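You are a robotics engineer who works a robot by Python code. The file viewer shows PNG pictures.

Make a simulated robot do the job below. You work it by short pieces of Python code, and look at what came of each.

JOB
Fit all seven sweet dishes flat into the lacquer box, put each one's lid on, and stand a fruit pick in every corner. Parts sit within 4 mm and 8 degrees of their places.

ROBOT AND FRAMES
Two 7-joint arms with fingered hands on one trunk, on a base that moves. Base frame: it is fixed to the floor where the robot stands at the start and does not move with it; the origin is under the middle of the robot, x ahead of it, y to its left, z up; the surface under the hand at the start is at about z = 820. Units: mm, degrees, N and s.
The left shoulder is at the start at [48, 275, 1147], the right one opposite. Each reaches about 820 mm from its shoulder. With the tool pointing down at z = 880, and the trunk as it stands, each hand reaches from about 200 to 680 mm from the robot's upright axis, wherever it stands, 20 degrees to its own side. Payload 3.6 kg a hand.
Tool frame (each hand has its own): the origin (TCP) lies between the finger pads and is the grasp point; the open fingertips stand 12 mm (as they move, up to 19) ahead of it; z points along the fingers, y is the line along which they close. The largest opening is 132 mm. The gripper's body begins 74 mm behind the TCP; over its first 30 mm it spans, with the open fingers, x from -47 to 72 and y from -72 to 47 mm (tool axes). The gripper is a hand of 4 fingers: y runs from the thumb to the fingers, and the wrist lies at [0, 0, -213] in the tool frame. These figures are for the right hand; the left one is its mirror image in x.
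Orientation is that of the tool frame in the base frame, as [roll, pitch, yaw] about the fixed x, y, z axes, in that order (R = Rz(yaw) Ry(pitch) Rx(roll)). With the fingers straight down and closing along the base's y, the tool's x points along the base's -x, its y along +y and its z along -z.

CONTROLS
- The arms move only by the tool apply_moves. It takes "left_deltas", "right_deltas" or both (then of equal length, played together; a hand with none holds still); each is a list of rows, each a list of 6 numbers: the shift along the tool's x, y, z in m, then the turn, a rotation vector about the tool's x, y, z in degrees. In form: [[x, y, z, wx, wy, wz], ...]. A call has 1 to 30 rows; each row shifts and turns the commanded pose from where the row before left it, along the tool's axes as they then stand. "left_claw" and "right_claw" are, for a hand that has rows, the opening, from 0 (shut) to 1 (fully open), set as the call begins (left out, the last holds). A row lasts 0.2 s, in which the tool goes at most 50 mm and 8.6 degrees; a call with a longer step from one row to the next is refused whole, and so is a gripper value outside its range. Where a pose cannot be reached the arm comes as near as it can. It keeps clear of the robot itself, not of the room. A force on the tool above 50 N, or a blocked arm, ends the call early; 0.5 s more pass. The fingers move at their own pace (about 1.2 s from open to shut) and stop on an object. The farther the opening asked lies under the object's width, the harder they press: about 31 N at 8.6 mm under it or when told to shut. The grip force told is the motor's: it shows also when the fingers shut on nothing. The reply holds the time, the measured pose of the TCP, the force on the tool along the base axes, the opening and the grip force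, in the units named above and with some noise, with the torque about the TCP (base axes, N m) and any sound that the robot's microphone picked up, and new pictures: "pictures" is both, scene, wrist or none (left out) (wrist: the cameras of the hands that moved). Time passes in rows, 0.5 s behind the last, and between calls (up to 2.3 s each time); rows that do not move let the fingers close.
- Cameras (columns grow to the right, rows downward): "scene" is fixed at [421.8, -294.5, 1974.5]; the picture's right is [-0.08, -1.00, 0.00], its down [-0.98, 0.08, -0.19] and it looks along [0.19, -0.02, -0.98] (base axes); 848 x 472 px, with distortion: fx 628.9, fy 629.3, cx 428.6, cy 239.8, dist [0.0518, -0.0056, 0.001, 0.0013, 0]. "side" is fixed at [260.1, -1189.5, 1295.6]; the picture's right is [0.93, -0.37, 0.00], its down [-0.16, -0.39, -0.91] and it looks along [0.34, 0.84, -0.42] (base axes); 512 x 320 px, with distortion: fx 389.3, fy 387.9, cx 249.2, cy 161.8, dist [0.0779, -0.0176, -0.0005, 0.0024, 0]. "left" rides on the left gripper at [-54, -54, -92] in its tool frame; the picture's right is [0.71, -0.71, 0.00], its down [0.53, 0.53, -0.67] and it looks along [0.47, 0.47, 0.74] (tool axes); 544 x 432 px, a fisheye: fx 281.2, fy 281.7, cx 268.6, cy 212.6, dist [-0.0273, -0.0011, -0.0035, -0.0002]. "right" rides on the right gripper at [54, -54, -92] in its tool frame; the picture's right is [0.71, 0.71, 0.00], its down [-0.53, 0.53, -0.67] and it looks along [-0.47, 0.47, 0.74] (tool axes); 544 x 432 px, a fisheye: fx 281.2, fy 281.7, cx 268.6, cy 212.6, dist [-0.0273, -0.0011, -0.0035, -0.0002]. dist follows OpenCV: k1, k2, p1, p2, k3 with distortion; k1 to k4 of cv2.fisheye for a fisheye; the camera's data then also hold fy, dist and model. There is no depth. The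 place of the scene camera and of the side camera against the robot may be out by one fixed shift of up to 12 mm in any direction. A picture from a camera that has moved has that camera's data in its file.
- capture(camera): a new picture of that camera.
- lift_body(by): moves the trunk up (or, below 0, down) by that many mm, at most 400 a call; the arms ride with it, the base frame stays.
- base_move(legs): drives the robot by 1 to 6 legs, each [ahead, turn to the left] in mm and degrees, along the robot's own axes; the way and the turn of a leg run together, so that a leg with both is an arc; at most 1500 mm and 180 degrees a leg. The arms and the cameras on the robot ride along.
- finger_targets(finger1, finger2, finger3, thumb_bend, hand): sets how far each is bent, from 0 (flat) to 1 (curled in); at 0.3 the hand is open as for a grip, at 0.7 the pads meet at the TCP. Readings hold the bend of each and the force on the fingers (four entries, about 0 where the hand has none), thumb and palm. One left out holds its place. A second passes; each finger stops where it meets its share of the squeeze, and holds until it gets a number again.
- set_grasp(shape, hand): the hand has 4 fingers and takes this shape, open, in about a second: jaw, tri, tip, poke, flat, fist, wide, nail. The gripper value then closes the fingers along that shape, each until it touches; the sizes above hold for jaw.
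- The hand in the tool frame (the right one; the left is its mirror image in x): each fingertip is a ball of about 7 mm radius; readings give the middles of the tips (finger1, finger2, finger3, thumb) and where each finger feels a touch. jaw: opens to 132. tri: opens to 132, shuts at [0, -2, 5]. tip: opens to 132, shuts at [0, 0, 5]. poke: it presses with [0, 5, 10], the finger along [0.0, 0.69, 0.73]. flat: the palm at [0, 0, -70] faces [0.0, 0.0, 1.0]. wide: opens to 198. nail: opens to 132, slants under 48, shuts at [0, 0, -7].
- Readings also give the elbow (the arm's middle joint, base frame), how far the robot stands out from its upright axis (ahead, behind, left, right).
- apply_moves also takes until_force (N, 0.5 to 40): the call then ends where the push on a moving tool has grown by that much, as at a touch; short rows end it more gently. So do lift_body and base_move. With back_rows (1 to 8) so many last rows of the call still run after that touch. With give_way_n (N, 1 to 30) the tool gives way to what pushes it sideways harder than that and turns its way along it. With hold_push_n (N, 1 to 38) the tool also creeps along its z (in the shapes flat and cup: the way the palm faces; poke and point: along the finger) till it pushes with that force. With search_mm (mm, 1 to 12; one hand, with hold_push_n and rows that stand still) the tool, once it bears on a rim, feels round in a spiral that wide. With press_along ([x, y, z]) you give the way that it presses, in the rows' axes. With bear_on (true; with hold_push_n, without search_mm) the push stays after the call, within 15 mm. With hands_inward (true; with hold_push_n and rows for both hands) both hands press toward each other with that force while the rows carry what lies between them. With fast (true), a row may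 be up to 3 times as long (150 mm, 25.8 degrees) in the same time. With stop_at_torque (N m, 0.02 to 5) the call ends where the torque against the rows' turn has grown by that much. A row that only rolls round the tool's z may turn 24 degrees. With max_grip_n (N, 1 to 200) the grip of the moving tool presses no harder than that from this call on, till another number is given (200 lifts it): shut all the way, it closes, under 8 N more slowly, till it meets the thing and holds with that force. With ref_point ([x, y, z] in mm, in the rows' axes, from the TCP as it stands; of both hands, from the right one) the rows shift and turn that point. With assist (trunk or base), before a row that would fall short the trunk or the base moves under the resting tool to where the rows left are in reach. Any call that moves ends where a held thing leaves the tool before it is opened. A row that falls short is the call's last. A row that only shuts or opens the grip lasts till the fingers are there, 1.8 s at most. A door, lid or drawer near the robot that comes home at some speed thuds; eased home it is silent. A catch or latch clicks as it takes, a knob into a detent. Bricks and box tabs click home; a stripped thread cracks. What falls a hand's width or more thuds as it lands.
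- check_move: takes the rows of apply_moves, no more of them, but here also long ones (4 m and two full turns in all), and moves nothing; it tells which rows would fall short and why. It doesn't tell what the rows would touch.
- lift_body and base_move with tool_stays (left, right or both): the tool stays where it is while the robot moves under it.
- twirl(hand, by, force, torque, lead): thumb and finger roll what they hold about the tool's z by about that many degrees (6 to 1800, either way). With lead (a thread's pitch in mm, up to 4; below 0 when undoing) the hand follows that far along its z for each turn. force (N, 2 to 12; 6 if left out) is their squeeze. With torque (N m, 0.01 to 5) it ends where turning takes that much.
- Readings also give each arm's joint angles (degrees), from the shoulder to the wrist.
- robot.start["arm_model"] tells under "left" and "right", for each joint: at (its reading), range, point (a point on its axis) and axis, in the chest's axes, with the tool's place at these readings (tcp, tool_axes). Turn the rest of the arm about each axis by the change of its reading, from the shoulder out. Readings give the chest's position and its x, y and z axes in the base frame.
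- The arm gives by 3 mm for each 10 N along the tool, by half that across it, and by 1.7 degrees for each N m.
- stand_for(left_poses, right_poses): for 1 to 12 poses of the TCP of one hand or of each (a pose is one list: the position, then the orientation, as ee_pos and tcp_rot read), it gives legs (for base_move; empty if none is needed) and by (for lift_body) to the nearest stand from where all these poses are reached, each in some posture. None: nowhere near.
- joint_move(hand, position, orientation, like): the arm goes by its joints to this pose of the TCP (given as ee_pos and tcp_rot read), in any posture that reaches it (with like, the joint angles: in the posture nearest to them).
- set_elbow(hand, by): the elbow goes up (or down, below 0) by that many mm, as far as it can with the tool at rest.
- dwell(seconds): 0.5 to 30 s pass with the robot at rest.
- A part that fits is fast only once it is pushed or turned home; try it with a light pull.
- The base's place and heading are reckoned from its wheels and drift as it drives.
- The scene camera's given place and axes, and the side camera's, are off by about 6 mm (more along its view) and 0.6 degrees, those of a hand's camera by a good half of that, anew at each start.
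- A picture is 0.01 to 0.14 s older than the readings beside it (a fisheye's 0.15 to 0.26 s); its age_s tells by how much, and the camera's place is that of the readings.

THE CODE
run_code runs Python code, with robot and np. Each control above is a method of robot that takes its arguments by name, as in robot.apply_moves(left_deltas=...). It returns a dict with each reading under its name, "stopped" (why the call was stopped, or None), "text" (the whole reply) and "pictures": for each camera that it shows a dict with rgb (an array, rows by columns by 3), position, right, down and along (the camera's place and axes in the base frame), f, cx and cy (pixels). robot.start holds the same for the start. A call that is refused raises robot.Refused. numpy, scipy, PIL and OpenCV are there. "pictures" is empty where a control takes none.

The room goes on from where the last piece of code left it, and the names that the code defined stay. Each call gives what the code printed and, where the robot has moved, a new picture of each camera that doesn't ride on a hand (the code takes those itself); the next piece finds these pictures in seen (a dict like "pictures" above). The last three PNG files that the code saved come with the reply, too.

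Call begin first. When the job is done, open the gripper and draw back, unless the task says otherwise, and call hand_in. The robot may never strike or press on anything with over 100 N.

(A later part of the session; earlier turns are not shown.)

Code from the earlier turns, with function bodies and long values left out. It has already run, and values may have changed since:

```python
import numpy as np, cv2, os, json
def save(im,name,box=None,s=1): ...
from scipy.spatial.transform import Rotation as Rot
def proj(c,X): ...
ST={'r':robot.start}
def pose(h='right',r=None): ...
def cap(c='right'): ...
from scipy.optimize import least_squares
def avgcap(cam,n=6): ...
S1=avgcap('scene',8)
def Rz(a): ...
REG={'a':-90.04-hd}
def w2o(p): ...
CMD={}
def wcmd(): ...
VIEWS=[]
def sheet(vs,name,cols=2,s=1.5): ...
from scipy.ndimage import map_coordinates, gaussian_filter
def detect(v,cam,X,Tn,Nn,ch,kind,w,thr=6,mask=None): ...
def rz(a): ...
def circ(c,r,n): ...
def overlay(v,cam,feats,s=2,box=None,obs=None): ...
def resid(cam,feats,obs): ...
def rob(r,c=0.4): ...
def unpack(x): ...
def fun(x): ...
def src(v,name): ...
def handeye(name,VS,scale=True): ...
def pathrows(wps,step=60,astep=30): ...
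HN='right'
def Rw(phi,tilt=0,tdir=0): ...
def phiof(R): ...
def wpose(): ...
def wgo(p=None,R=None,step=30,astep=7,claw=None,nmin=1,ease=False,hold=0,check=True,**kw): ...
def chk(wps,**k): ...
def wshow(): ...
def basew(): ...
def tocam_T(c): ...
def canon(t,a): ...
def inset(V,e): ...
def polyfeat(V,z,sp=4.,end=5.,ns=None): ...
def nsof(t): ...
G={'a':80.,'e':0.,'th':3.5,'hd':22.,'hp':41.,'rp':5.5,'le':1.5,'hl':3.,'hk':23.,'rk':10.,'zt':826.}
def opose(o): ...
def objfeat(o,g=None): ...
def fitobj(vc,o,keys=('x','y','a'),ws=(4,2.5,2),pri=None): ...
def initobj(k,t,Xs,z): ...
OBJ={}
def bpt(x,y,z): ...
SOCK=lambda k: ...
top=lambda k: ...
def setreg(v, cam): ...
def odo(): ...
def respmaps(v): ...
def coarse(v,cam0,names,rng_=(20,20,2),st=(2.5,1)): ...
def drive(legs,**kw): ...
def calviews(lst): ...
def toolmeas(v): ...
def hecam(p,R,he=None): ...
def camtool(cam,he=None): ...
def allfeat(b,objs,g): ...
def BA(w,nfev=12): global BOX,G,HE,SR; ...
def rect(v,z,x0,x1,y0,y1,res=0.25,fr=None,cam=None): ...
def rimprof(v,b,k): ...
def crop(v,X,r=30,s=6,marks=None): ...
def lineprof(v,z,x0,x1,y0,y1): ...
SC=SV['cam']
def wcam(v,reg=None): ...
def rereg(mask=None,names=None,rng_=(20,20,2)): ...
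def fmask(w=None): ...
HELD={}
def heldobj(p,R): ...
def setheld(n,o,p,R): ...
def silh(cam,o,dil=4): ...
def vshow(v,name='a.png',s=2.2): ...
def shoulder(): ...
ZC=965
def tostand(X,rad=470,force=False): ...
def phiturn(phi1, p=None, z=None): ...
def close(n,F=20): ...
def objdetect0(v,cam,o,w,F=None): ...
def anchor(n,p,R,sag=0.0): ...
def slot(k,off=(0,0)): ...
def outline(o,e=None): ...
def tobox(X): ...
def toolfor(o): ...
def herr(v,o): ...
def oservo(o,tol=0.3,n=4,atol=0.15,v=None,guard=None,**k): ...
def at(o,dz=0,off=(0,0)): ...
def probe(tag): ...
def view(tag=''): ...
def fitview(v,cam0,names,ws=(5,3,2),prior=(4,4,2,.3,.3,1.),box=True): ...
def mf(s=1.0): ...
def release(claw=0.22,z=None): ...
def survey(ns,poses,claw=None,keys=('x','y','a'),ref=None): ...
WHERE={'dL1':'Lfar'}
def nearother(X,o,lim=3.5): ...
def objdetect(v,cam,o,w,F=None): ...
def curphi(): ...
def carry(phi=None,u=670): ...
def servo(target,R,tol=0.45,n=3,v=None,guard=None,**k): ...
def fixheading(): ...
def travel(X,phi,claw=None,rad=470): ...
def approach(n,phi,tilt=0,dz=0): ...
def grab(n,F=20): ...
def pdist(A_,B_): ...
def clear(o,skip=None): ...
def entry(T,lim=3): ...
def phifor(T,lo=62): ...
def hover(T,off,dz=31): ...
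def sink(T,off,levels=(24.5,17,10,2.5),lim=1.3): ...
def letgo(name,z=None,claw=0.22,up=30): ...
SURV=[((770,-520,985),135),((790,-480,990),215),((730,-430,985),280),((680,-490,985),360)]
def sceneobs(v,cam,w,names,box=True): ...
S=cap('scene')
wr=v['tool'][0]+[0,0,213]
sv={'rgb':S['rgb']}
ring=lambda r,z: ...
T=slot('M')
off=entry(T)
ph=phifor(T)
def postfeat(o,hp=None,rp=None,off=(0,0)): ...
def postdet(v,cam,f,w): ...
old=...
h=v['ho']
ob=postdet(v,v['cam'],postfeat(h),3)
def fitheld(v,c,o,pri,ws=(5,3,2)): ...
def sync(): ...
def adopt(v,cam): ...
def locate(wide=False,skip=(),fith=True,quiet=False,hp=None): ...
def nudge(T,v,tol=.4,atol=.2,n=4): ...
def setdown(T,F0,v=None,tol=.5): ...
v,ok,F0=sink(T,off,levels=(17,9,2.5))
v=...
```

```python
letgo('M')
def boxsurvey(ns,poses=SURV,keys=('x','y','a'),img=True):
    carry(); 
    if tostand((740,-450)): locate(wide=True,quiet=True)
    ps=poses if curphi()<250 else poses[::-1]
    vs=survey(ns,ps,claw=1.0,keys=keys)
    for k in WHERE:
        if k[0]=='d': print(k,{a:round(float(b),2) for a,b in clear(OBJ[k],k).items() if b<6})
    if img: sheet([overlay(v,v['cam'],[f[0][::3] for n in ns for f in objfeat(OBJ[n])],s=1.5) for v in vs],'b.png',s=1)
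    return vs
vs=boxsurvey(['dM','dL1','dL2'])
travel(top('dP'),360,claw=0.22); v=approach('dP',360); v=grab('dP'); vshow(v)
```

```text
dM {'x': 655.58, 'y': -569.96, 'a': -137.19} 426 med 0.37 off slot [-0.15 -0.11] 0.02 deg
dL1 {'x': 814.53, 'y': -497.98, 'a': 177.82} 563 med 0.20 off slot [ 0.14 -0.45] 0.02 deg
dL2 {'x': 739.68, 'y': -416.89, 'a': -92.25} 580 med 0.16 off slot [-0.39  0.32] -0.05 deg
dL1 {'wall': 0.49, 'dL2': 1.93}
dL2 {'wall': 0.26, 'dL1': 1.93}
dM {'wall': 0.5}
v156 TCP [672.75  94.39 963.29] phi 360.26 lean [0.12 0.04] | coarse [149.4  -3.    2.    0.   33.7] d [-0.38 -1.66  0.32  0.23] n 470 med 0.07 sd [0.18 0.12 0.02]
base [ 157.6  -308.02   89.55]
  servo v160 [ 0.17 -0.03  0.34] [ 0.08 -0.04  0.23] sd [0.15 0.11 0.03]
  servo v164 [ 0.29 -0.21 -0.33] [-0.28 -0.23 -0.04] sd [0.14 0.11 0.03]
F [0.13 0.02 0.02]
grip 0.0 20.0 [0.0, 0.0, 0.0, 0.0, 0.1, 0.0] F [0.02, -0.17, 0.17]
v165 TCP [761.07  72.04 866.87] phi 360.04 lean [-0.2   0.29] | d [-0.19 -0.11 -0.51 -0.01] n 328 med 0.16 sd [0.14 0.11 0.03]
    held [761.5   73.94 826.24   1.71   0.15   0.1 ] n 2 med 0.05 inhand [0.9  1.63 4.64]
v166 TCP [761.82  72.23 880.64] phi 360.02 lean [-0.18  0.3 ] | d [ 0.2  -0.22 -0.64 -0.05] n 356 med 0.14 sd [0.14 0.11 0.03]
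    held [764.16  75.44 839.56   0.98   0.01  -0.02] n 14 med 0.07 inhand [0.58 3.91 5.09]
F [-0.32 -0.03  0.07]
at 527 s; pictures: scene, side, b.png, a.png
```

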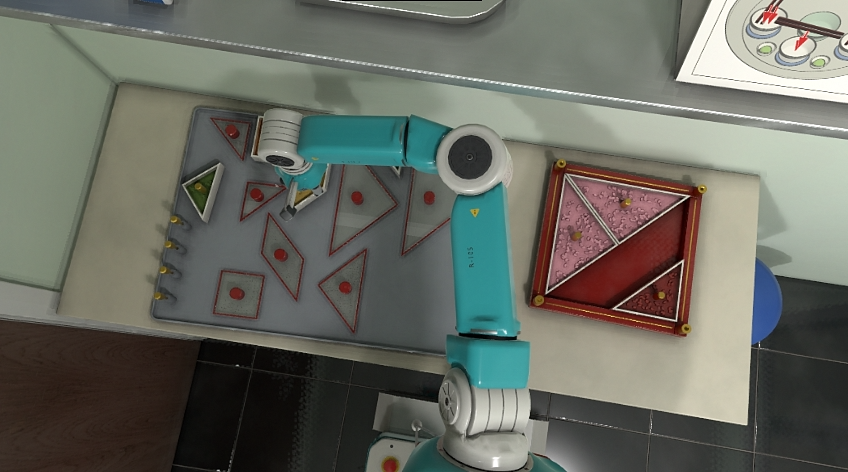

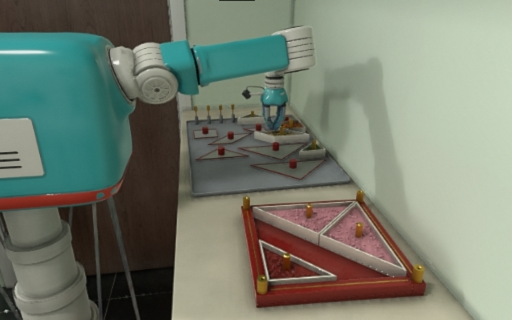

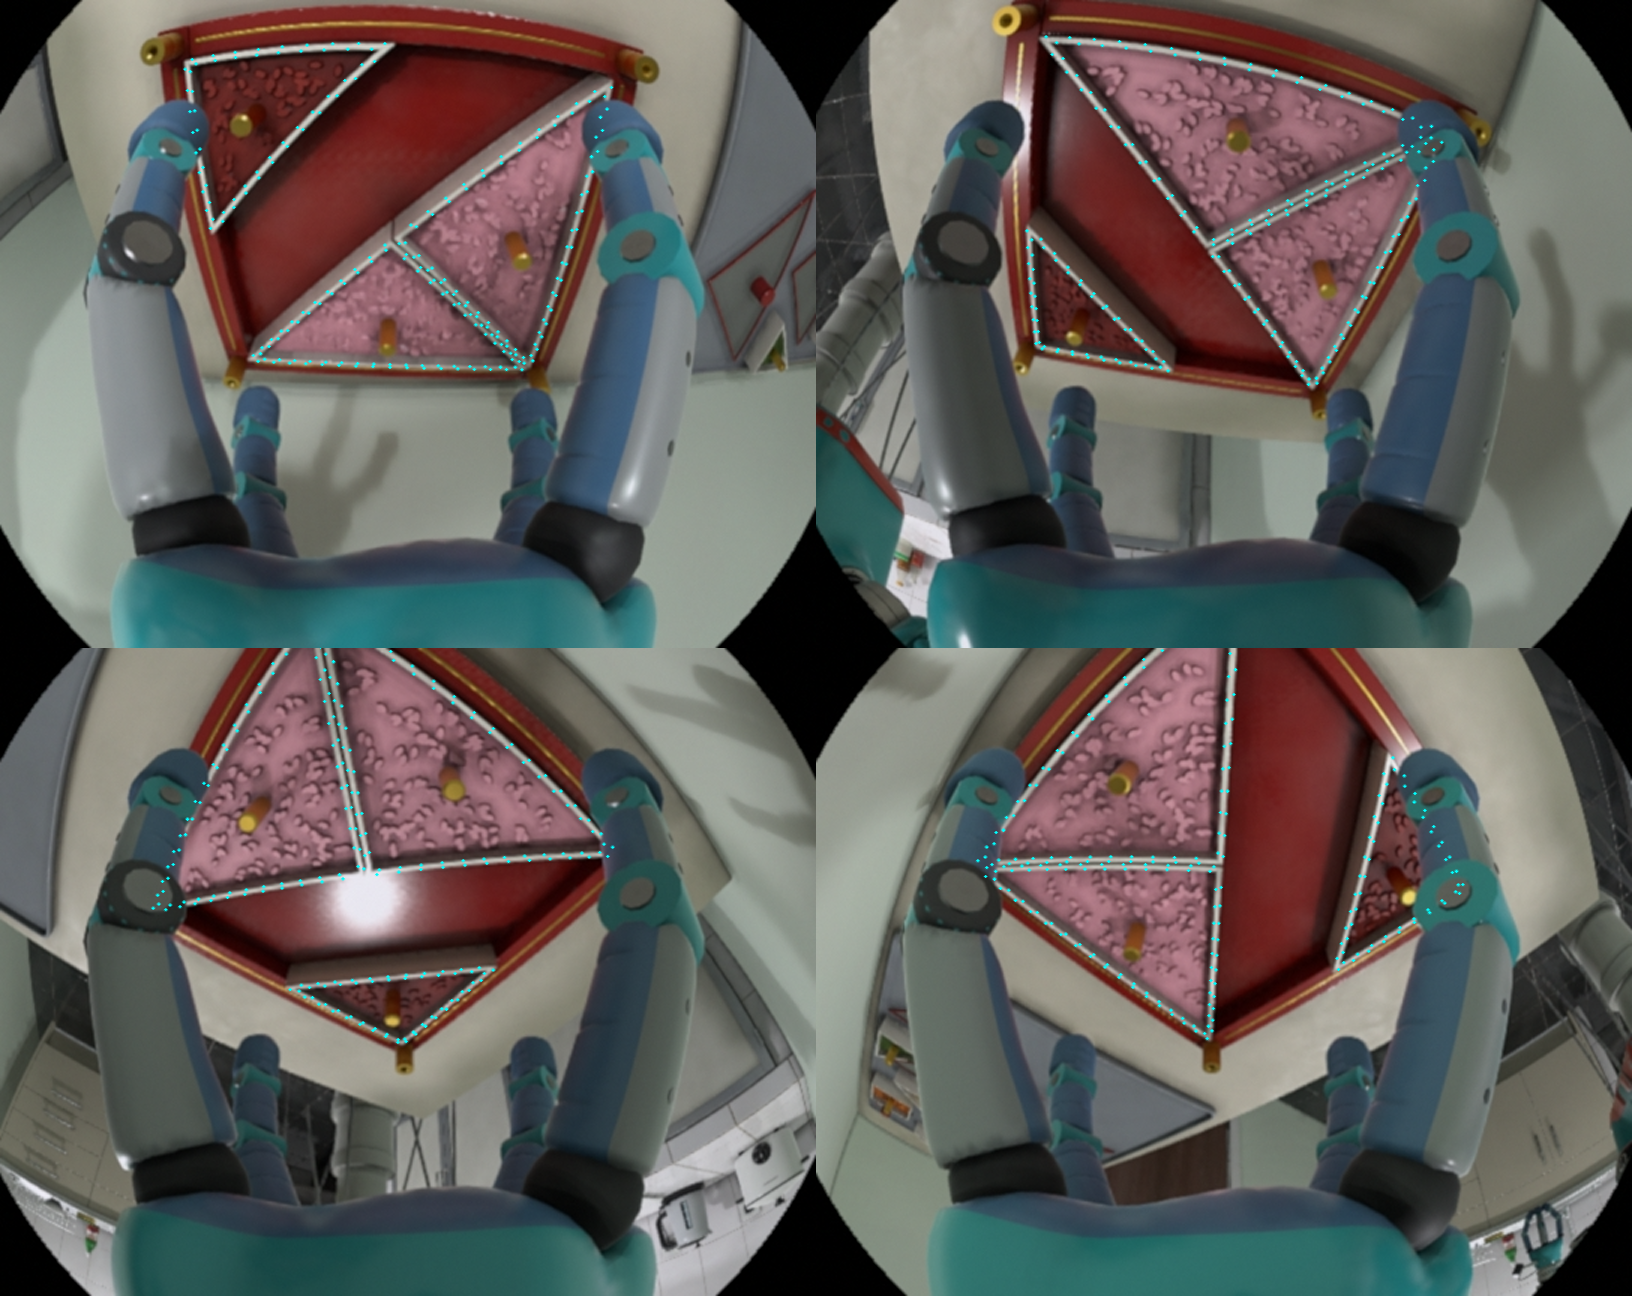

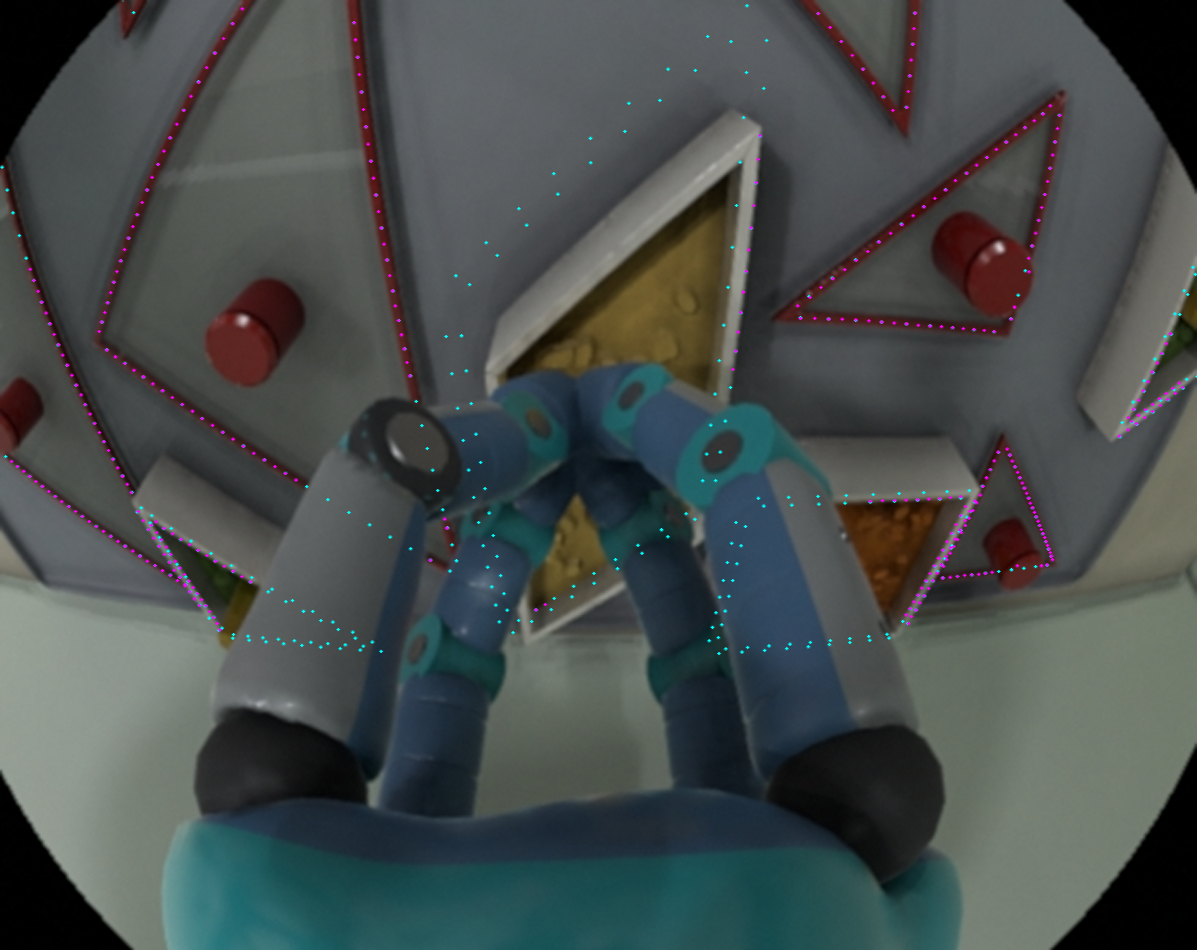

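```python
HELD.clear()
sheet([VIEWS[i] for i in (160,164,165,166)],'a.png',s=1.6)
for i in range(157,167): print(i,VIEWS[i]['tool'][0],VIEWS[i]['r']['right_grip_width'],VIEWS[i]['r'].get('right_mean force'))
```

```text
157 [761.1   71.12 936.48] 28.3 [-0.05, -0.01, -0.15]
158 [761.73  72.62 890.3 ] 28.3 [-0.22, 0.19, 0.45]
159 [761.77  72.66 890.52] 28.3 [-0.06, -0.03, -0.18]
160 [761.2   71.91 890.16] 28.3 [0.01, 0.03, -0.04]
161 [760.87  71.67 866.09] 28.3 [0.21, 0.17, 0.22]
162 [760.97  71.68 866.31] 28.3 [0.25, 0.38, -0.17]
163 [761.    72.24 866.6 ] 28.3 [-0.32, 0.34, -0.06]
164 [761.08  72.1  866.83] 28.3 [0.0, -0.06, 0.09]
165 [761.07  72.04 866.87] 0.0 [-0.31, -0.2, -0.13]
166 [761.82  72.23 880.64] 0.0 [-0.26, -0.07, -0.02]
at 527 s; pictures: a.png
```

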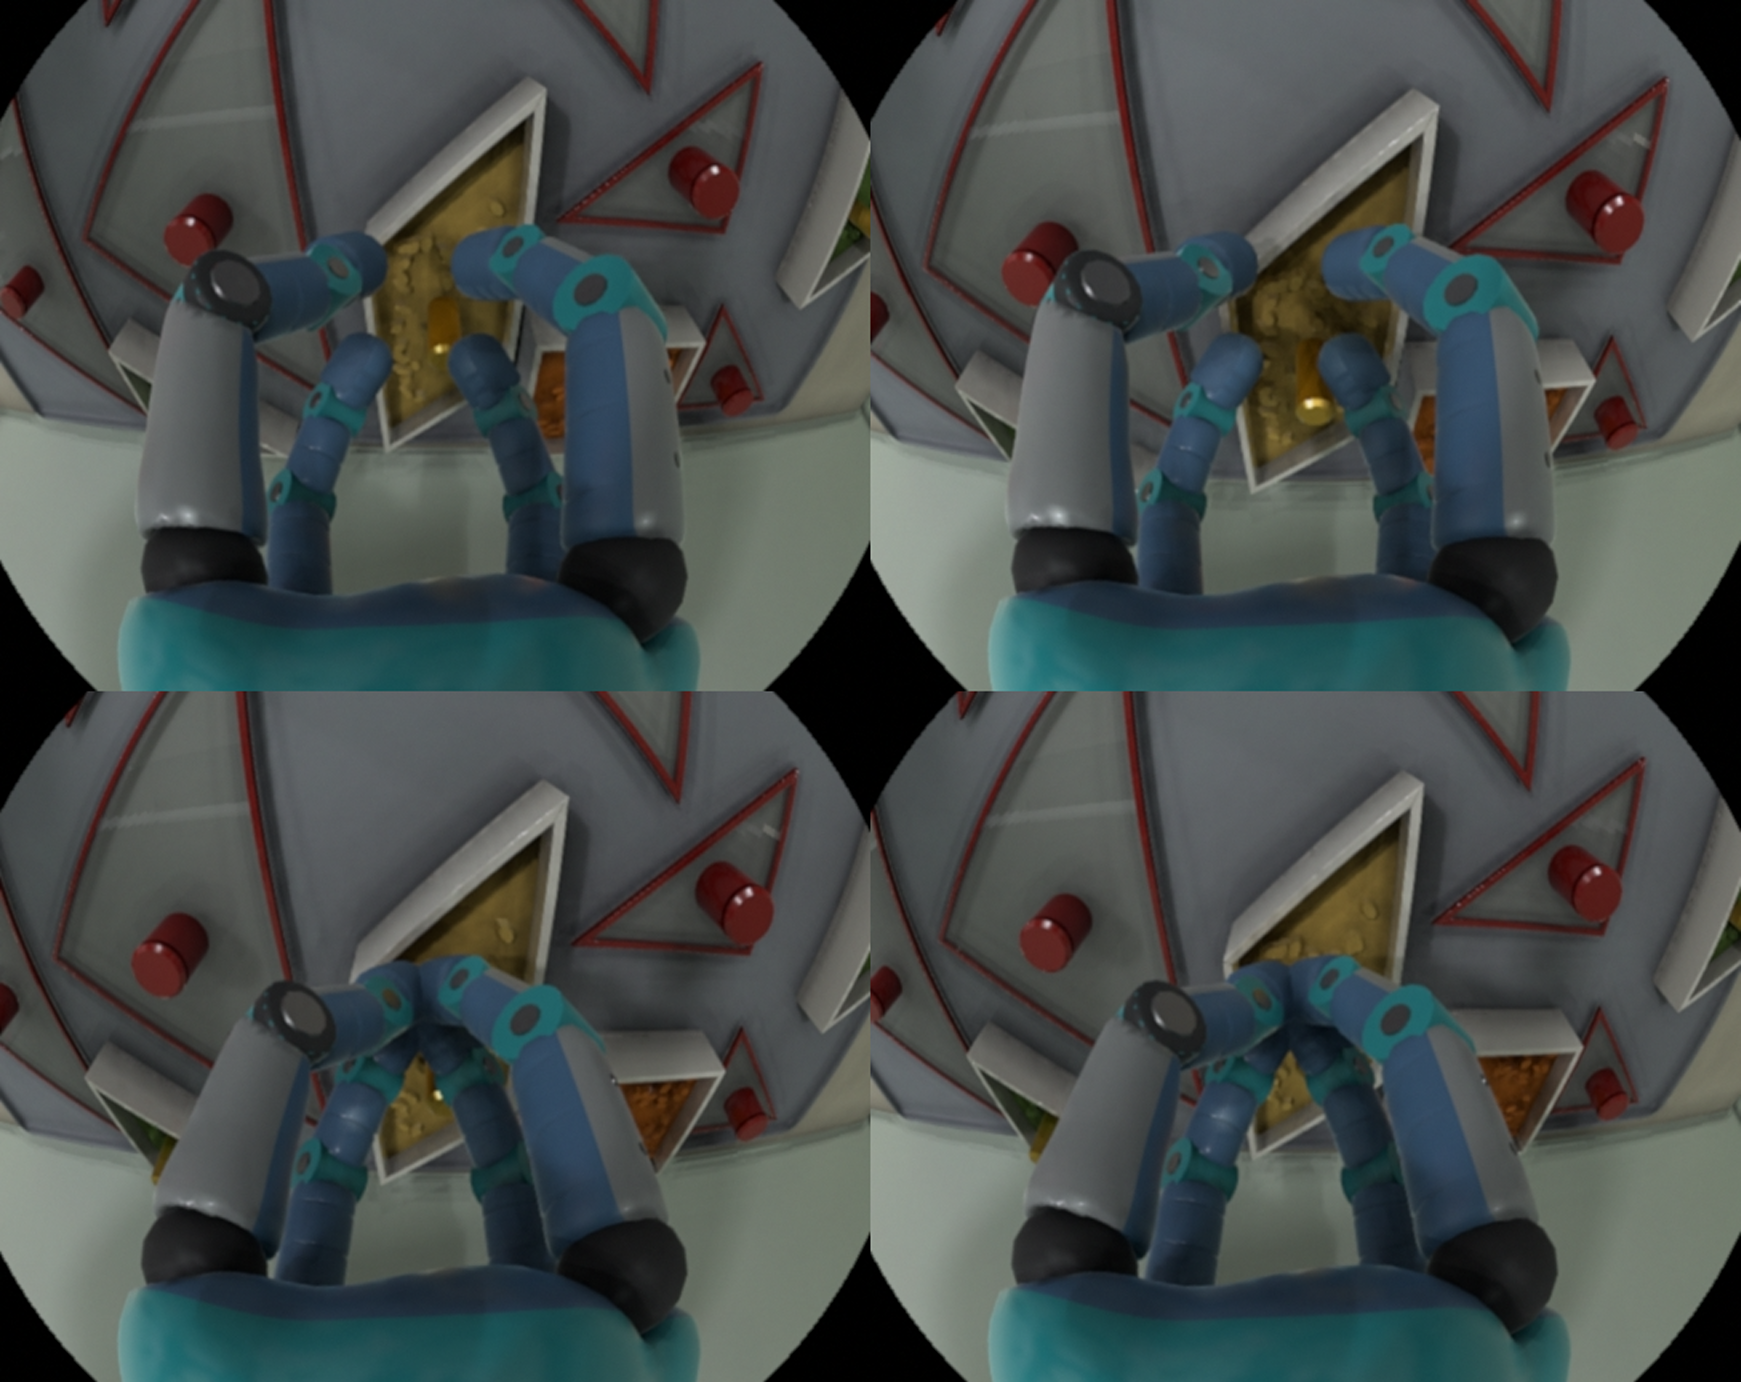

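```python
OBJ['dP'].update(x=761.37,y=71.89,a=1.69)
sheet([overlay(VIEWS[i],VIEWS[i]['cam'],[f[0][::2] for f in objfeat(OBJ['dP'])+objfeat(OBJ['dQ'])],s=1.6) for i in (156,157,158,126)],'a.png',s=1)
p,R=wcmd(); wgo((p[0],p[1],ZC)); wgo((600,-60,ZC+20),claw=0.22)
S=avgcap('scene',3); save(np.vstack([S1['rgb'][90:370,140:510],S['rgb'][90:370,140:510]]),'b.png',s=3)
```

```text
at 530 s; pictures: scene, side, a.png, b.png
```

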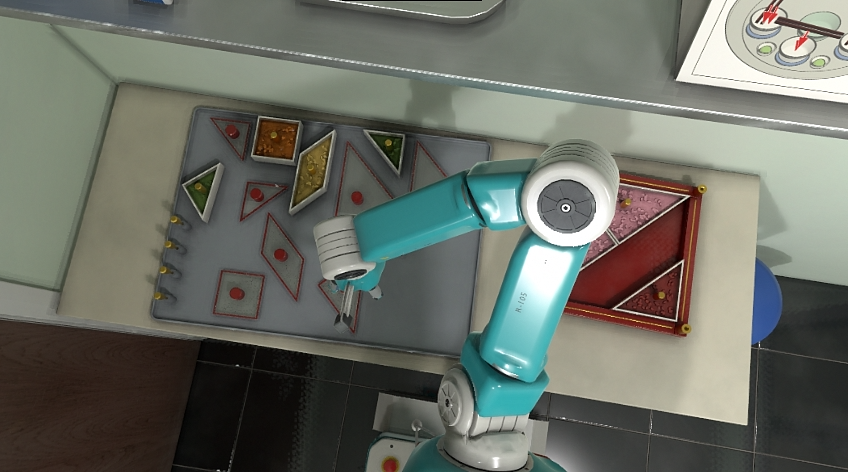

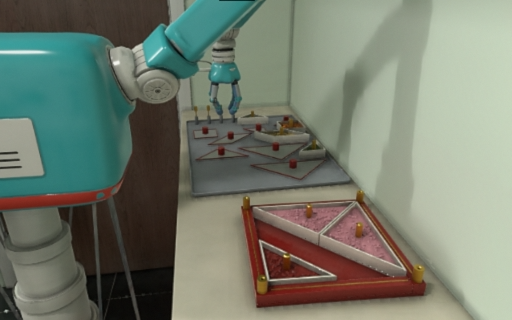

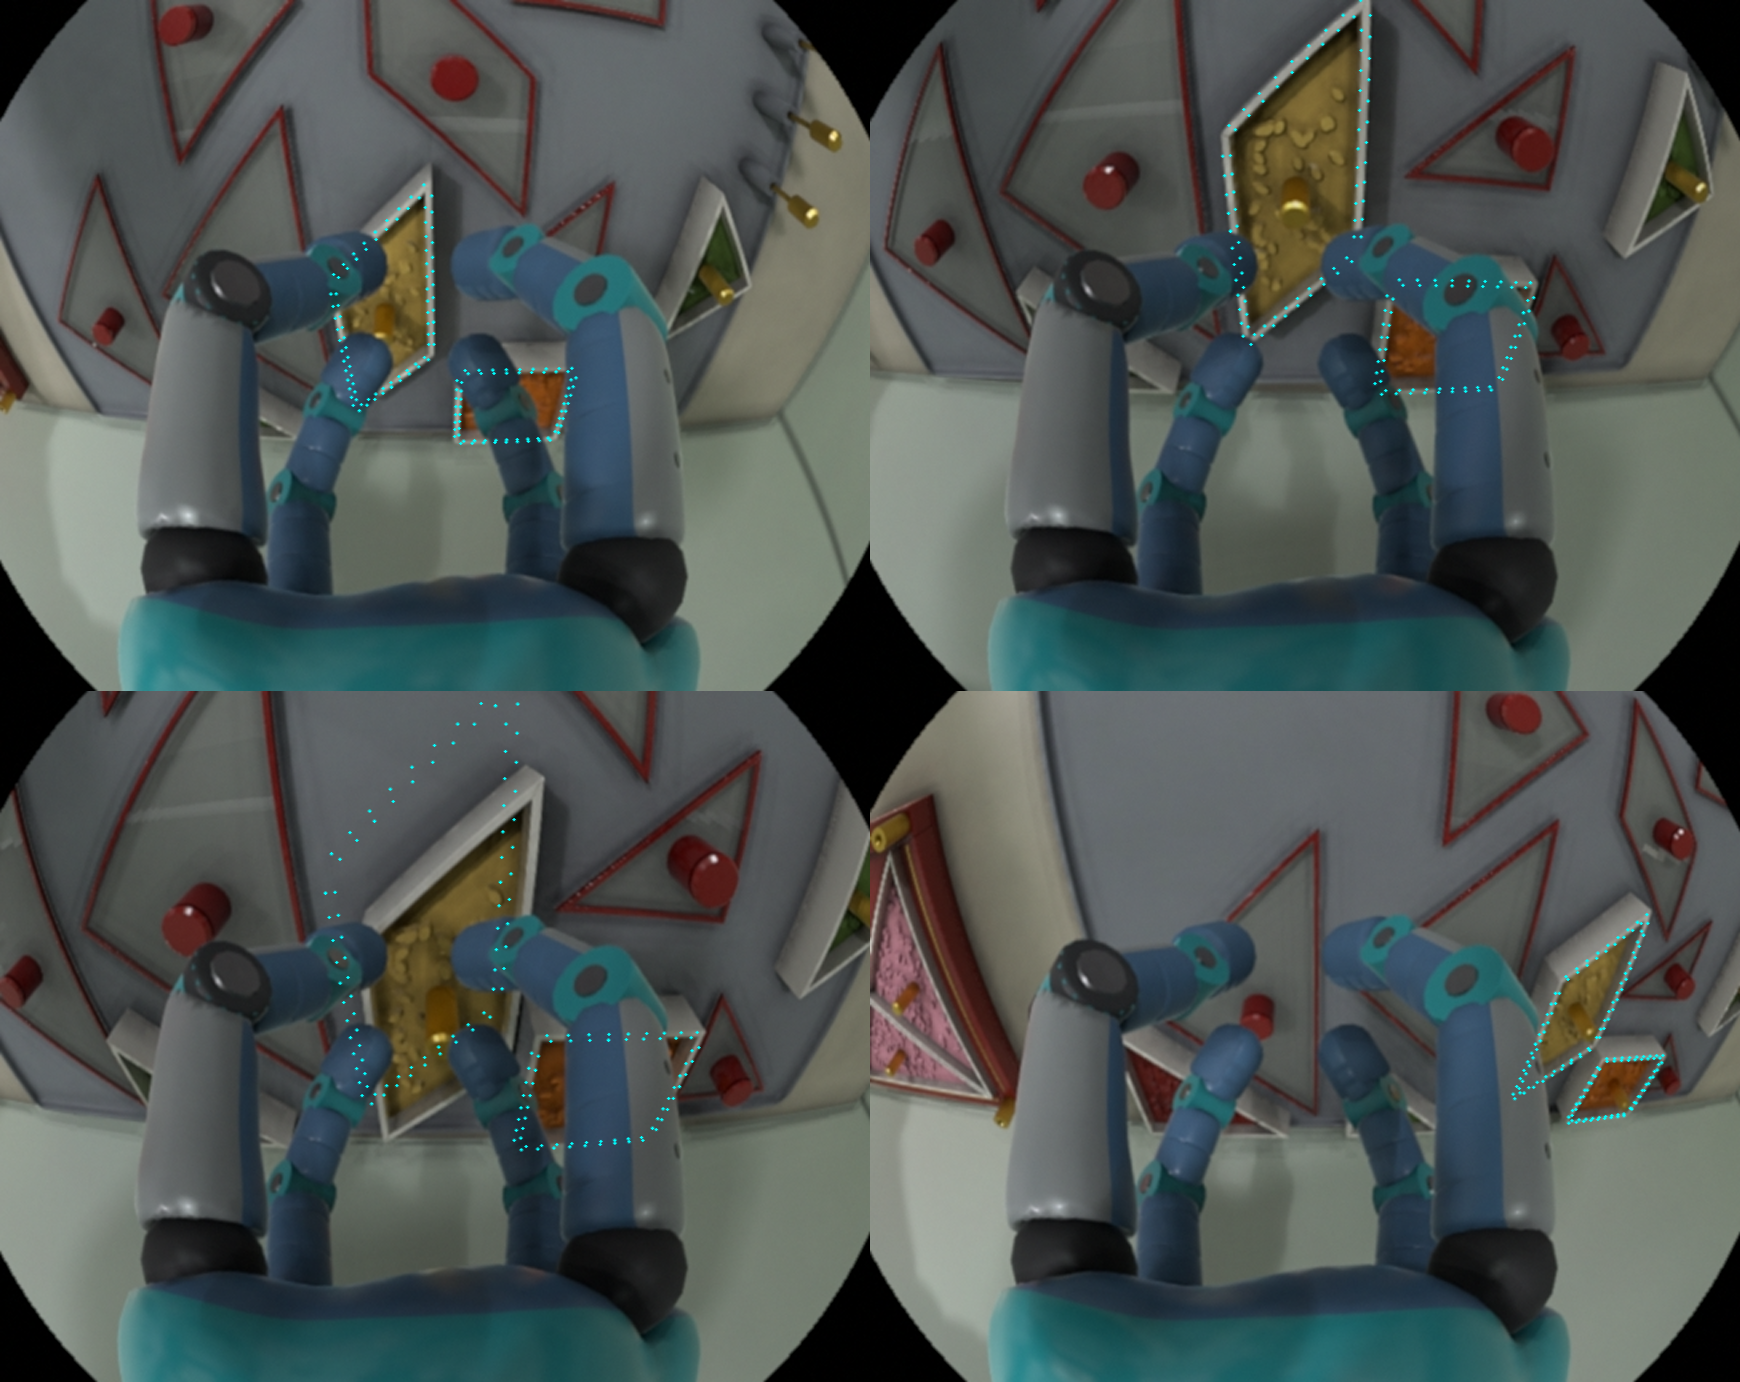

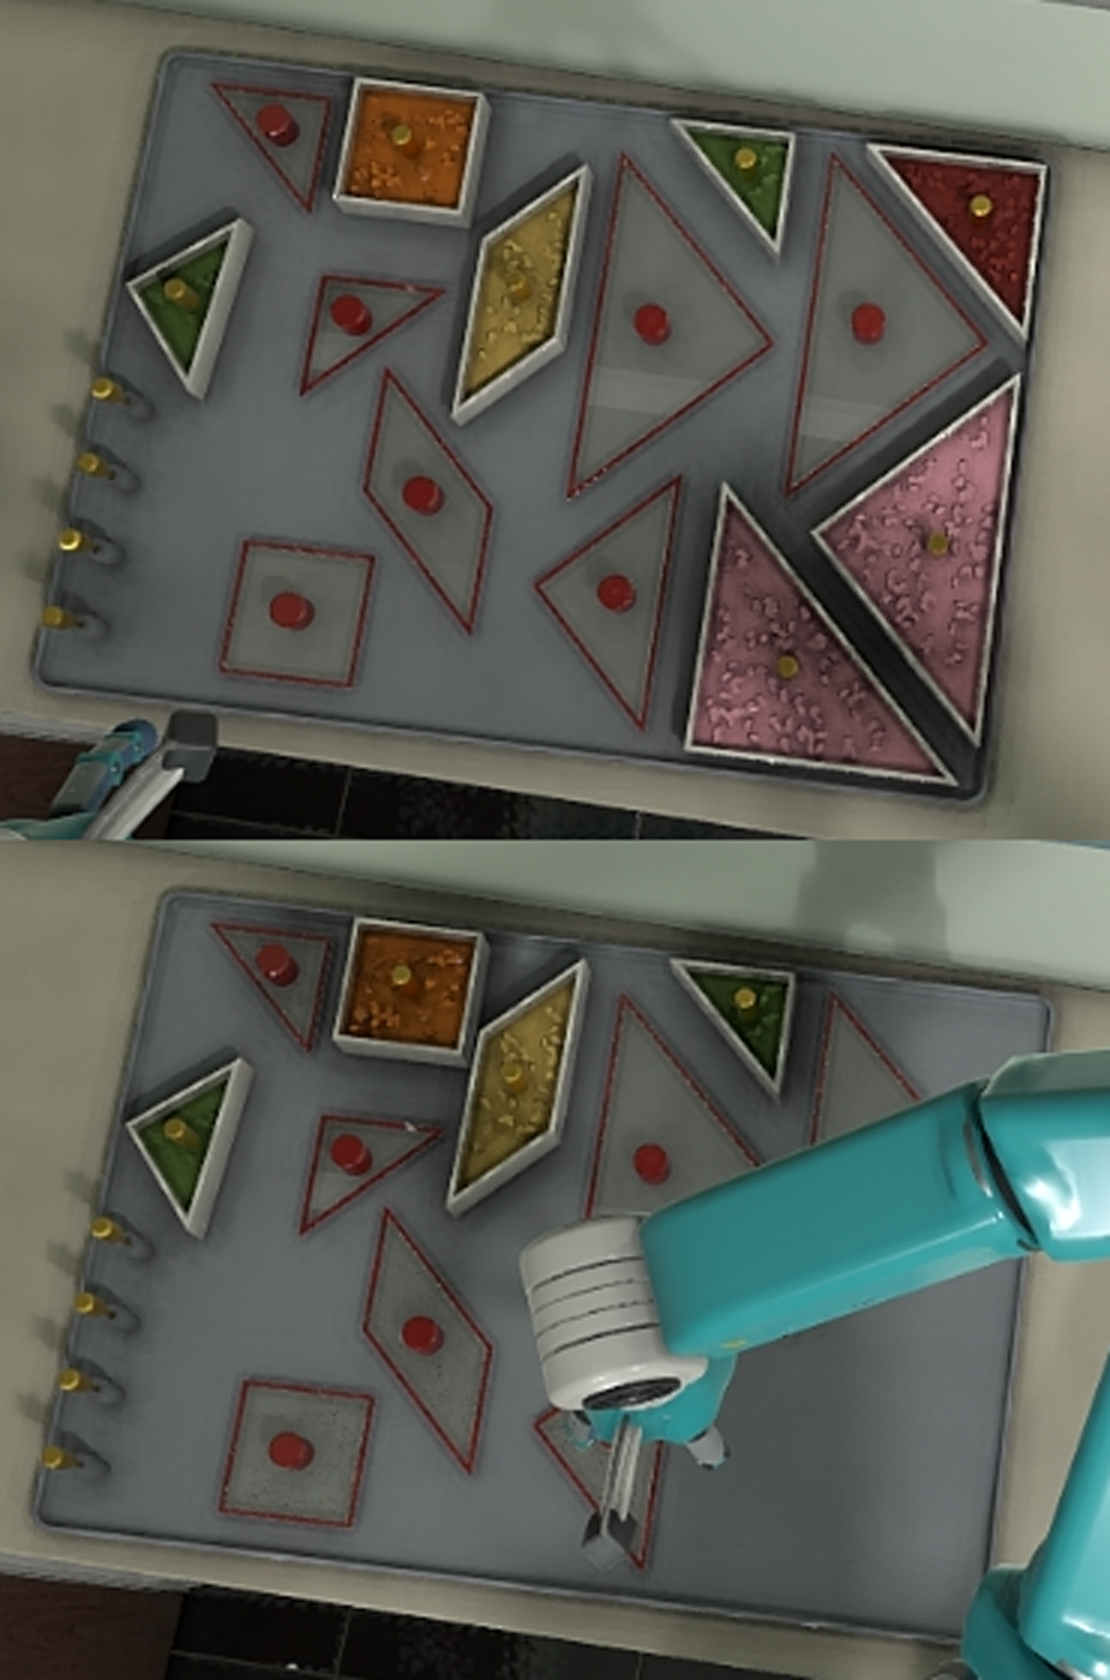

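```python
def inlier(v,o,cam=None):
    cam=cam or v['cam']; F=objfeat(o); O=objdetect(v,cam,o,2.5,F); m=v['mask']; tot=0; good=0
    f=F[-1]; ob=O[-1]; p=proj(cam,f[0]); ins=(p[:,0]>4)&(p[:,0]<539)&(p[:,1]>4)&(p[:,1]<427)
    vis=ins.copy(); vis[ins]=~m[p[ins,1].round().astype(int),p[ins,0].round().astype(int)]
    r=np.abs(((p-ob[0])*ob[1]).sum(1)); return int((ob[2]&vis&(r<1.2)).sum()),int(vis.sum())
def findobj(v,n,rng_=45,ra=24):
    o=OBJ[n]; M=respmaps(v)['W' if n[0]=='d' else 'RG']; best=[]
    g=np.arange(-rng_,rng_+.1,2.); D=np.array([[a,b,0] for a in g for b in g])
    for da in np.arange(-ra,ra+.1,3):
        F=objfeat({**o,'a':o['a']+da}); X=((F[0][0]+F[-1][0])/2)[::2]
        p=proj(v['cam'],(X[None]+D[:,None]).reshape(-1,3)); sc=map_coordinates(M,[p[:,1],p[:,0]],order=1,mode='constant').reshape(len(D),-1).sum(1)
        j=sc.argmax(); best.append((sc[j],D[j,0],D[j,1],da))
    b=max(best); return {**o,'x':o['x']+b[1],'y':o['y']+b[2],'a':o['a']+b[3]}
wgo((690,70,985),Rw(360),claw=1.0,hold=5); v1=locate(skip=['dP'])
OBJ['dP']=findobj(v1,'dP'); print(OBJ['dP'])
wgo((750,160,990),Rw(280)); v2=locate(skip=['dP'])
wgo((790,90,985),Rw(200)); v3=locate(skip=['dP'])
for n in OBJ:
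    if n in WHERE: continue
    o,OB,r=fitobj([(v,v['cam']) for v in (v1,v2,v3)],OBJ[n],ws=(5,3,2)); print(n,np.array([o[k]-OBJ[n][k] for k in 'xya']),len(r),'med %.2f'%np.median(abs(r)),[inlier(v,o) for v in (v1,v2,v3)])
    if n=='dP' or (len(r)>150 and np.median(abs(r))<.3): OBJ[n]=o
print(OBJ['dP'],pdist(outline(OBJ['dP'])[:,:2],outline(OBJ['dQ'])[:,:2]),pdist(outline(OBJ['dP'])[:,:2],outline(OBJ['lSa'])[:,:2]))
sheet([overlay(v,v['cam'],[f[0][::2] for n in OBJ for f in objfeat(OBJ[n])],s=1.6) for v in (v1,v2,v3)],'a.png',s=1)
```

```text
v167 TCP [688.68  69.53 984.98] phi 360.04 lean [0.12 0.31] | d [-0.48  0.29 -0.09  0.13] n 561 med 0.10 sd [0.19 0.15 0.02]
{'k': 'd', 't': 'P', 'x': np.float64(790.37), 'y': np.float64(78.89), 'a': np.float64(1.69), 'z': 826.0}
v168 TCP [750.11 160.31 990.63] phi 280.07 lean [ 0.01 -0.03] | d [-0.42 -0.46 -0.77 -0.08] n 648 med 0.10 sd [0.17 0.11 0.02]
v169 TCP [790.77  89.32 983.91] phi 200.18 lean [-0.13 -0.19] | d [-0.36 -0.62  0.91  0.1 ] n 640 med 0.10 sd [0.13 0.13 0.02]
dS1 [-0.02 -0.02  0.07] 199 med 0.22 [(55, 59), (56, 59), (10, 27)]
dP [ 0.59  0.84 -0.88] 366 med 0.13 [(34, 84), (84, 84), (72, 84)]
dQ [-0.03  0.02  0.01] 223 med 0.13 [(68, 68), (51, 51), (24, 41)]
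dS2 [-0.06 -0.05  0.01] 94 med 0.11 [(30, 30), (0, 0), (15, 32)]
lLa [-0.07  0.02 -0.09] 197 med 0.09 [(46, 46), (94, 110), (56, 58)]
lLb [-0.03 -0.04 -0.04] 351 med 0.08 [(117, 117), (120, 120), (114, 114)]
lM [ 0.02  0.08 -0.12] 152 med 0.07 [(35, 35), (35, 35), (82, 85)]
lP [-0.03 -0.01  0.  ] 177 med 0.06 [(53, 53), (42, 45), (81, 84)]
lQ [ 0.14 -0.12  0.03] 67 med 0.09 [(0, 0), (45, 45), (22, 31)]
lSa [0.01 0.04 0.  ] 167 med 0.06 [(50, 50), (59, 59), (57, 59)]
lSb [ 0.06  0.05 -0.05] 100 med 0.10 [(21, 21), (54, 54), (23, 25)]
{'k': 'd', 't': 'P', 'x': np.float64(790.9591030861579), 'y': np.float64(79.72954738094282), 'a': np.float64(0.8077778008543444), 'z': 826.0} 7.9757009849761715 12.953117076769985
at 539 s; pictures: scene, side, a.png
```

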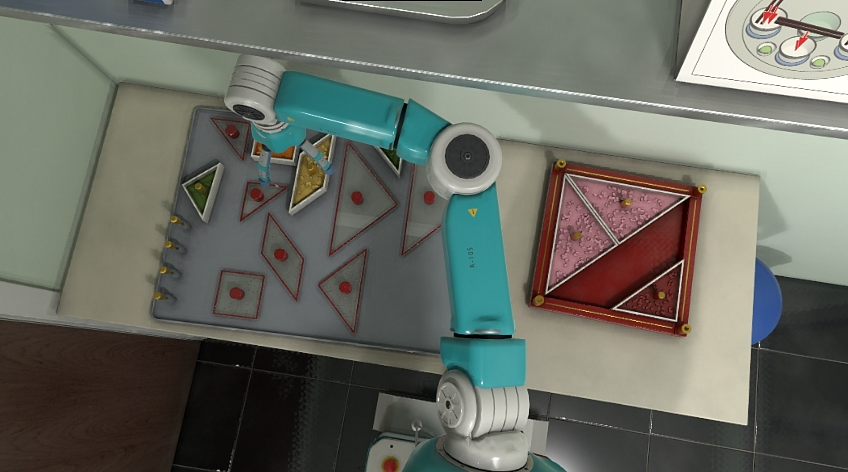

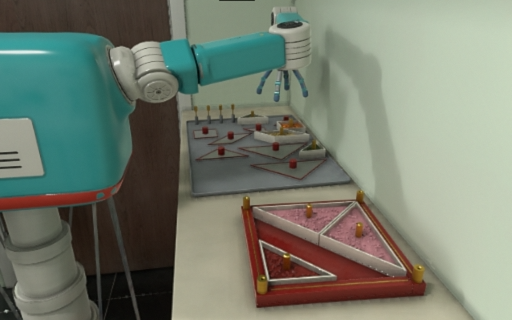

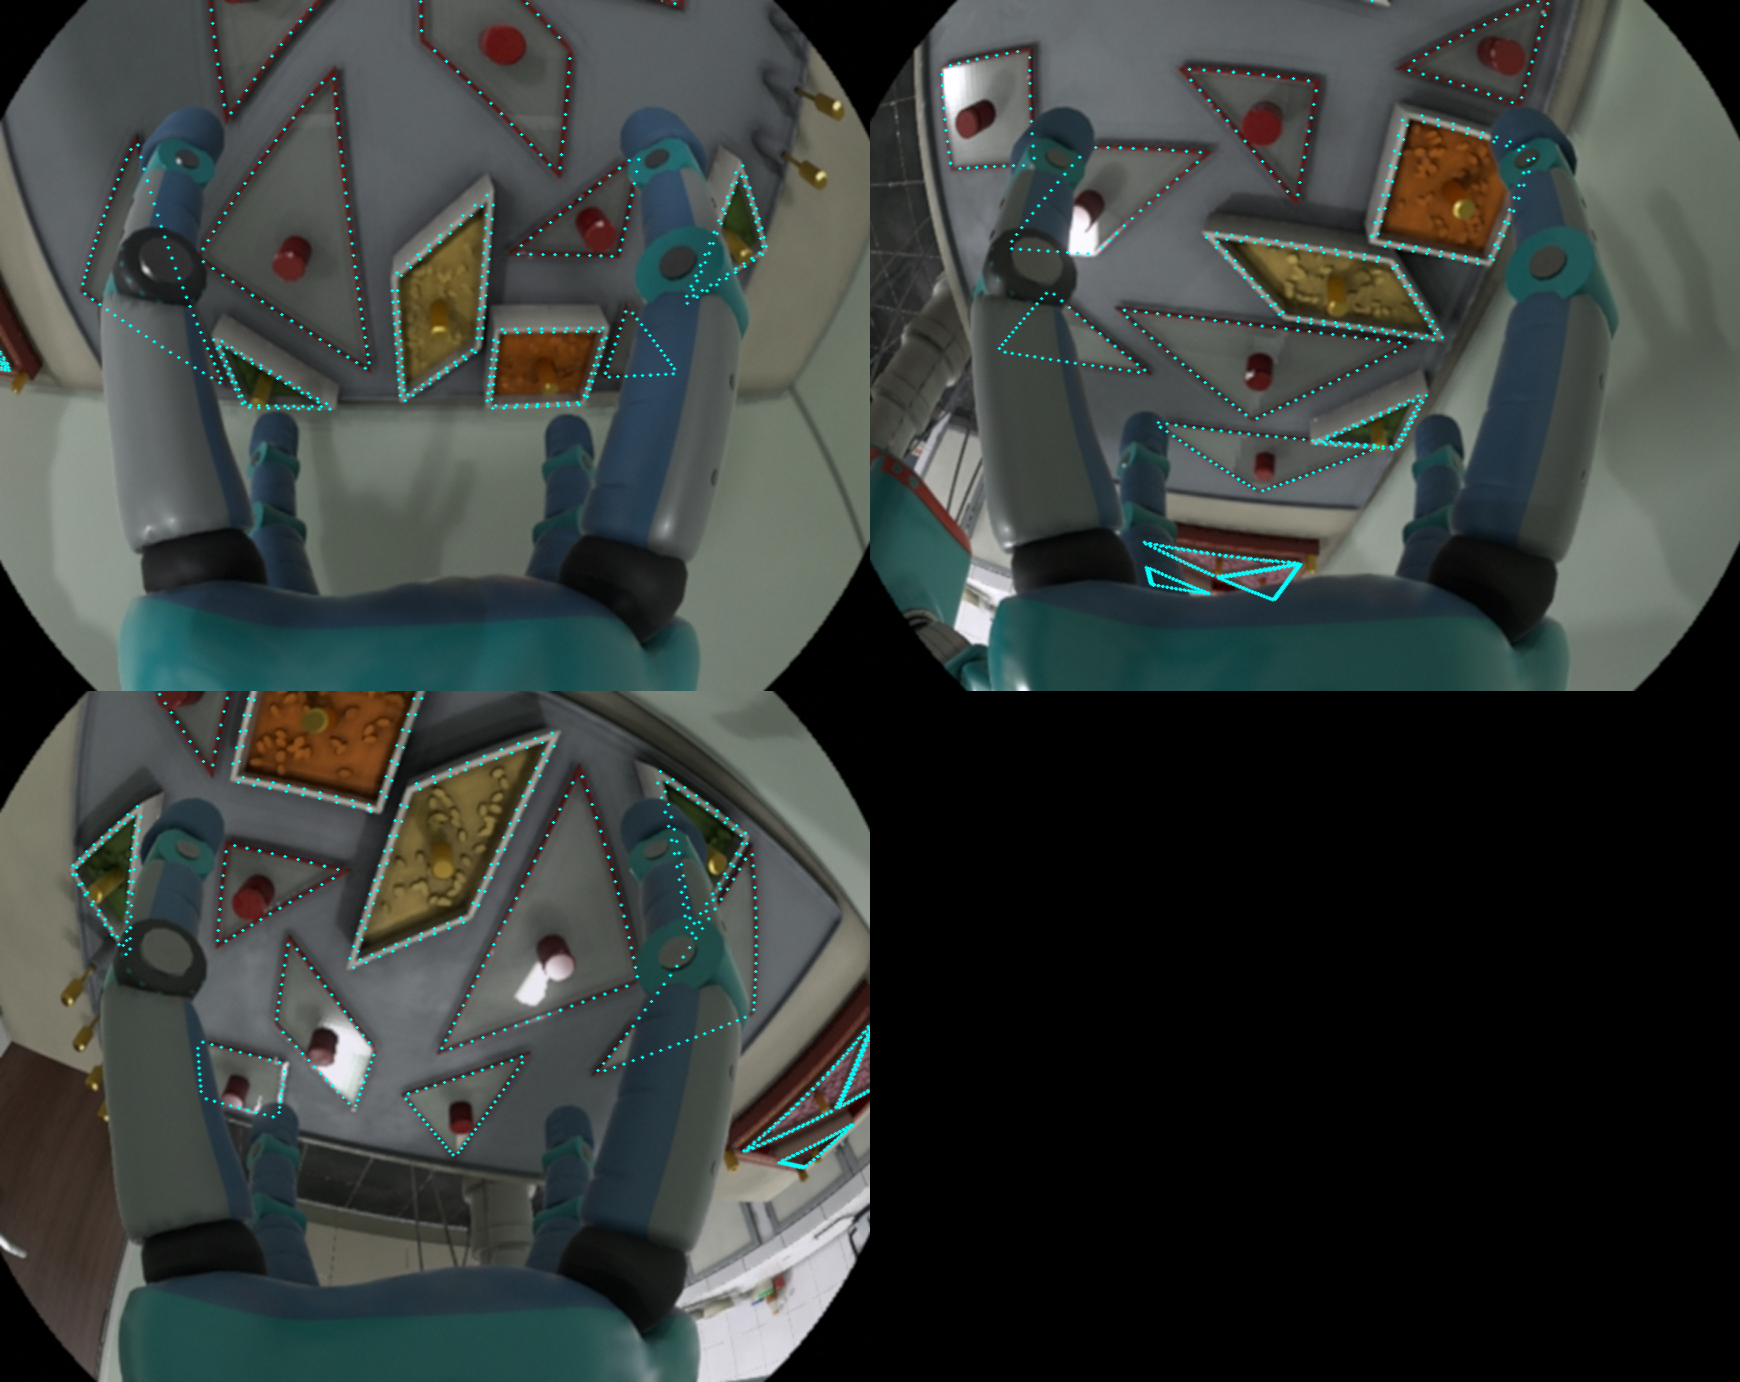

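```python
def verify(v,n):
    g,t=inlier(v,OBJ[n]); 
    if g<0.45*t or g<8: vshow(v); raise RuntimeError('target %s not where expected: %d of %d'%(n,g,t))
    return g,t
def approach(n,phi,tilt=0,dz=0):
    o=OBJ[n]; d=n[0]=='d'; zg=o['z']+(40.5 if d else ZK)+dz; R=Rw(phi,tilt,0)
    Pg=np.array([o['x'],o['y'],zg-5])-R.apply([0,0,5])
    wgo(Pg+[-min(25,max(0,Pg[0]-820)),0,70],R,ease=True); v=locate(quiet=True); a=verify(v,n)
    wgo(Pg+[0,0,24],R,step=8,until_force=4); assert ST['ok']; v=servo(Pg+[0,0,24],R,tol=.9,guard=4); b=verify(v,n)
    wgo(Pg,R,step=5,until_force=4); assert ST['ok']; v=servo(Pg,R,tol=.55,guard=4); print('seen',a,b,verify(v,n),'F',mf()); return v
ZK=23.5
def grab(n,F=20):
    p,R=wcmd(); wgo(claw=0.0,hold=5,max_grip_n=F); r=ST['r']
    print('grip',r['right_grip_width'],r['right_grip_force'],r['right_finger forces'],'F',r['right_mean force'])
    assert sorted(r['right_finger forces'])[-4]>0.3*F, 'no grip'
    anchor(n,p,R); v=locate(); h=v['ho']; OBJ[n].update(x=h['x'],y=h['y'],a=h['a']); WHERE.pop(n,None); anchor(n,*v['tool'],sag=0.2 if n[0]=='d' else 0.0)
    p,R=wcmd(); wgo(p+[0,0,14],step=4,until_force=8); v=locate(); print('F',mf()); return v
def boxok(v):
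    f=v['F'][0]; ob=v['O'][0]; r=np.abs(((proj(v['cam'],f[0])-ob[0])*ob[1]).sum(1))[ob[2]]
    return 'box %d/%d'%((r<.7).sum(),len(r)),{k:inlier(v,OBJ[k]) for k in WHERE}
def hover(T,off,dz=31):
    wgo(*toolfor(at(T,62,off)),ease=True); v=oservo(at(T,62,off),tol=1.0,atol=.4,n=2); print(boxok(v))
    wgo(*toolfor(at(T,dz,off)),step=6,until_force=3); assert ST['ok']; v=oservo(at(T,dz,off),tol=.45,atol=.3,n=3); print(boxok(v)); return v
phiturn(360,(760,80,975)); wgo(claw=0.22,hold=5); v=approach('dP',360); v=grab('dP')
T=slot('P'); off=entry(T); ph=phifor(T); print(ph)
travel((T['x'],T['y']),ph); v=hover(T,off); wshow(); vshow(v)
```

```text
servo v171 [0.59 0.26 0.41] [0.24 0.09 0.29] sd [0.13 0.08 0.02]
  servo v172 [ 0.01 -0.48  0.48] [-0.23  0.05 -0.21] sd [0.11 0.08 0.03]
seen (29, 64) (27, 49) (29, 47) F [ 0.09  0.03 -0.22]
grip 7.0 19.8 [16.8, 19.1, 17.4, 0.1, 19.7, 0.1] F [0.0, 0.01, 0.35]
v173 TCP [790.94  80.03 865.72] phi 360.20 lean [0.08 0.25] | d [-0.38 -0.26 -1.15 -0.01] n 259 med 0.21 sd [0.14 0.12 0.04]
    held [791.43  80.12 825.61   0.72   0.12  -0.12] n 67 med 0.13 inhand [-0.29  0.28  4.11]
v174 TCP [791.    79.13 879.71] phi 360.21 lean [0.04 0.23] | d [ 0.52  0.7  -0.89  0.  ] n 299 med 0.18 sd [0.14 0.11 0.03]
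    held [791.53  79.15 839.59   0.83  -0.05  -0.08] n 67 med 0.16 inhand [-0.32  0.37  4.13]
F [-0.37 -0.25 -1.09]
entry [ 1.73 -1.4   1.2 ] final {'wall': 0.68, 'dL1': 1.64, 'dM': 1.94}
357.1680418225182
v175 TCP [ 665.92 -565.73  964.24] phi 357.14 lean [-0.08  0.11] | coarse [87.1  2.   4.5  0.  33.8] d [-0.47 -2.15 -0.3   0.08] n 221 med 0.19 sd [0.21 0.28 0.04]
    held [ 666.27 -565.94  924.14   -2.41   -0.17    0.13] n 63 med 0.10 inhand [-0.38  0.24  4.1 ]
base [ 153.87 -956.4    89.69]
  v176 err [ 1.03  0.15  0.43  0.21  0.27 -0.15] sd [0.2  0.2  0.05] F [-0.13, -0.19, -1.33]
  v177 err [-0.18  0.11 -0.31 -0.05 -0.02  0.06] sd [0.19 0.2  0.04] F [-0.07, -0.34, -1.29]
('box 11/11', {'dL1': (28, 63), 'dL2': (84, 84), 'dM': (0, 24)})
  v178 err [-0.65 -0.18  0.28 -0.02 -0.02  0.01] sd [0.24 0.2  0.07] F [0.11, 0.37, -1.14]
  v179 err [-0.74 -0.22  0.18 -0.06 -0.04  0.05] sd [0.24 0.2  0.07] F [-0.04, 0.21, -1.06]
  v180 err [-0.17  0.06  0.52 -0.19 -0.02  0.02] sd [0.24 0.2  0.07] F [-0.08, 0.17, -1.12]
('box 11/11', {'dL1': (29, 64), 'dL2': (75, 75), 'dM': (0, 24)})
t 583.9 W [ 761.2 -583.5  899.5] phi 357.4 err [ 0.3 -1.1  0.2] [0. 0. 0.] F [-0.6, 0.9, -1.6] w 5.8 g 20.5 q [  22.   95.  -27.   88.  -85.   82. -130.] elb [ 739. -875. 1153.]
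at 584 s; pictures: scene, side, a.png
```

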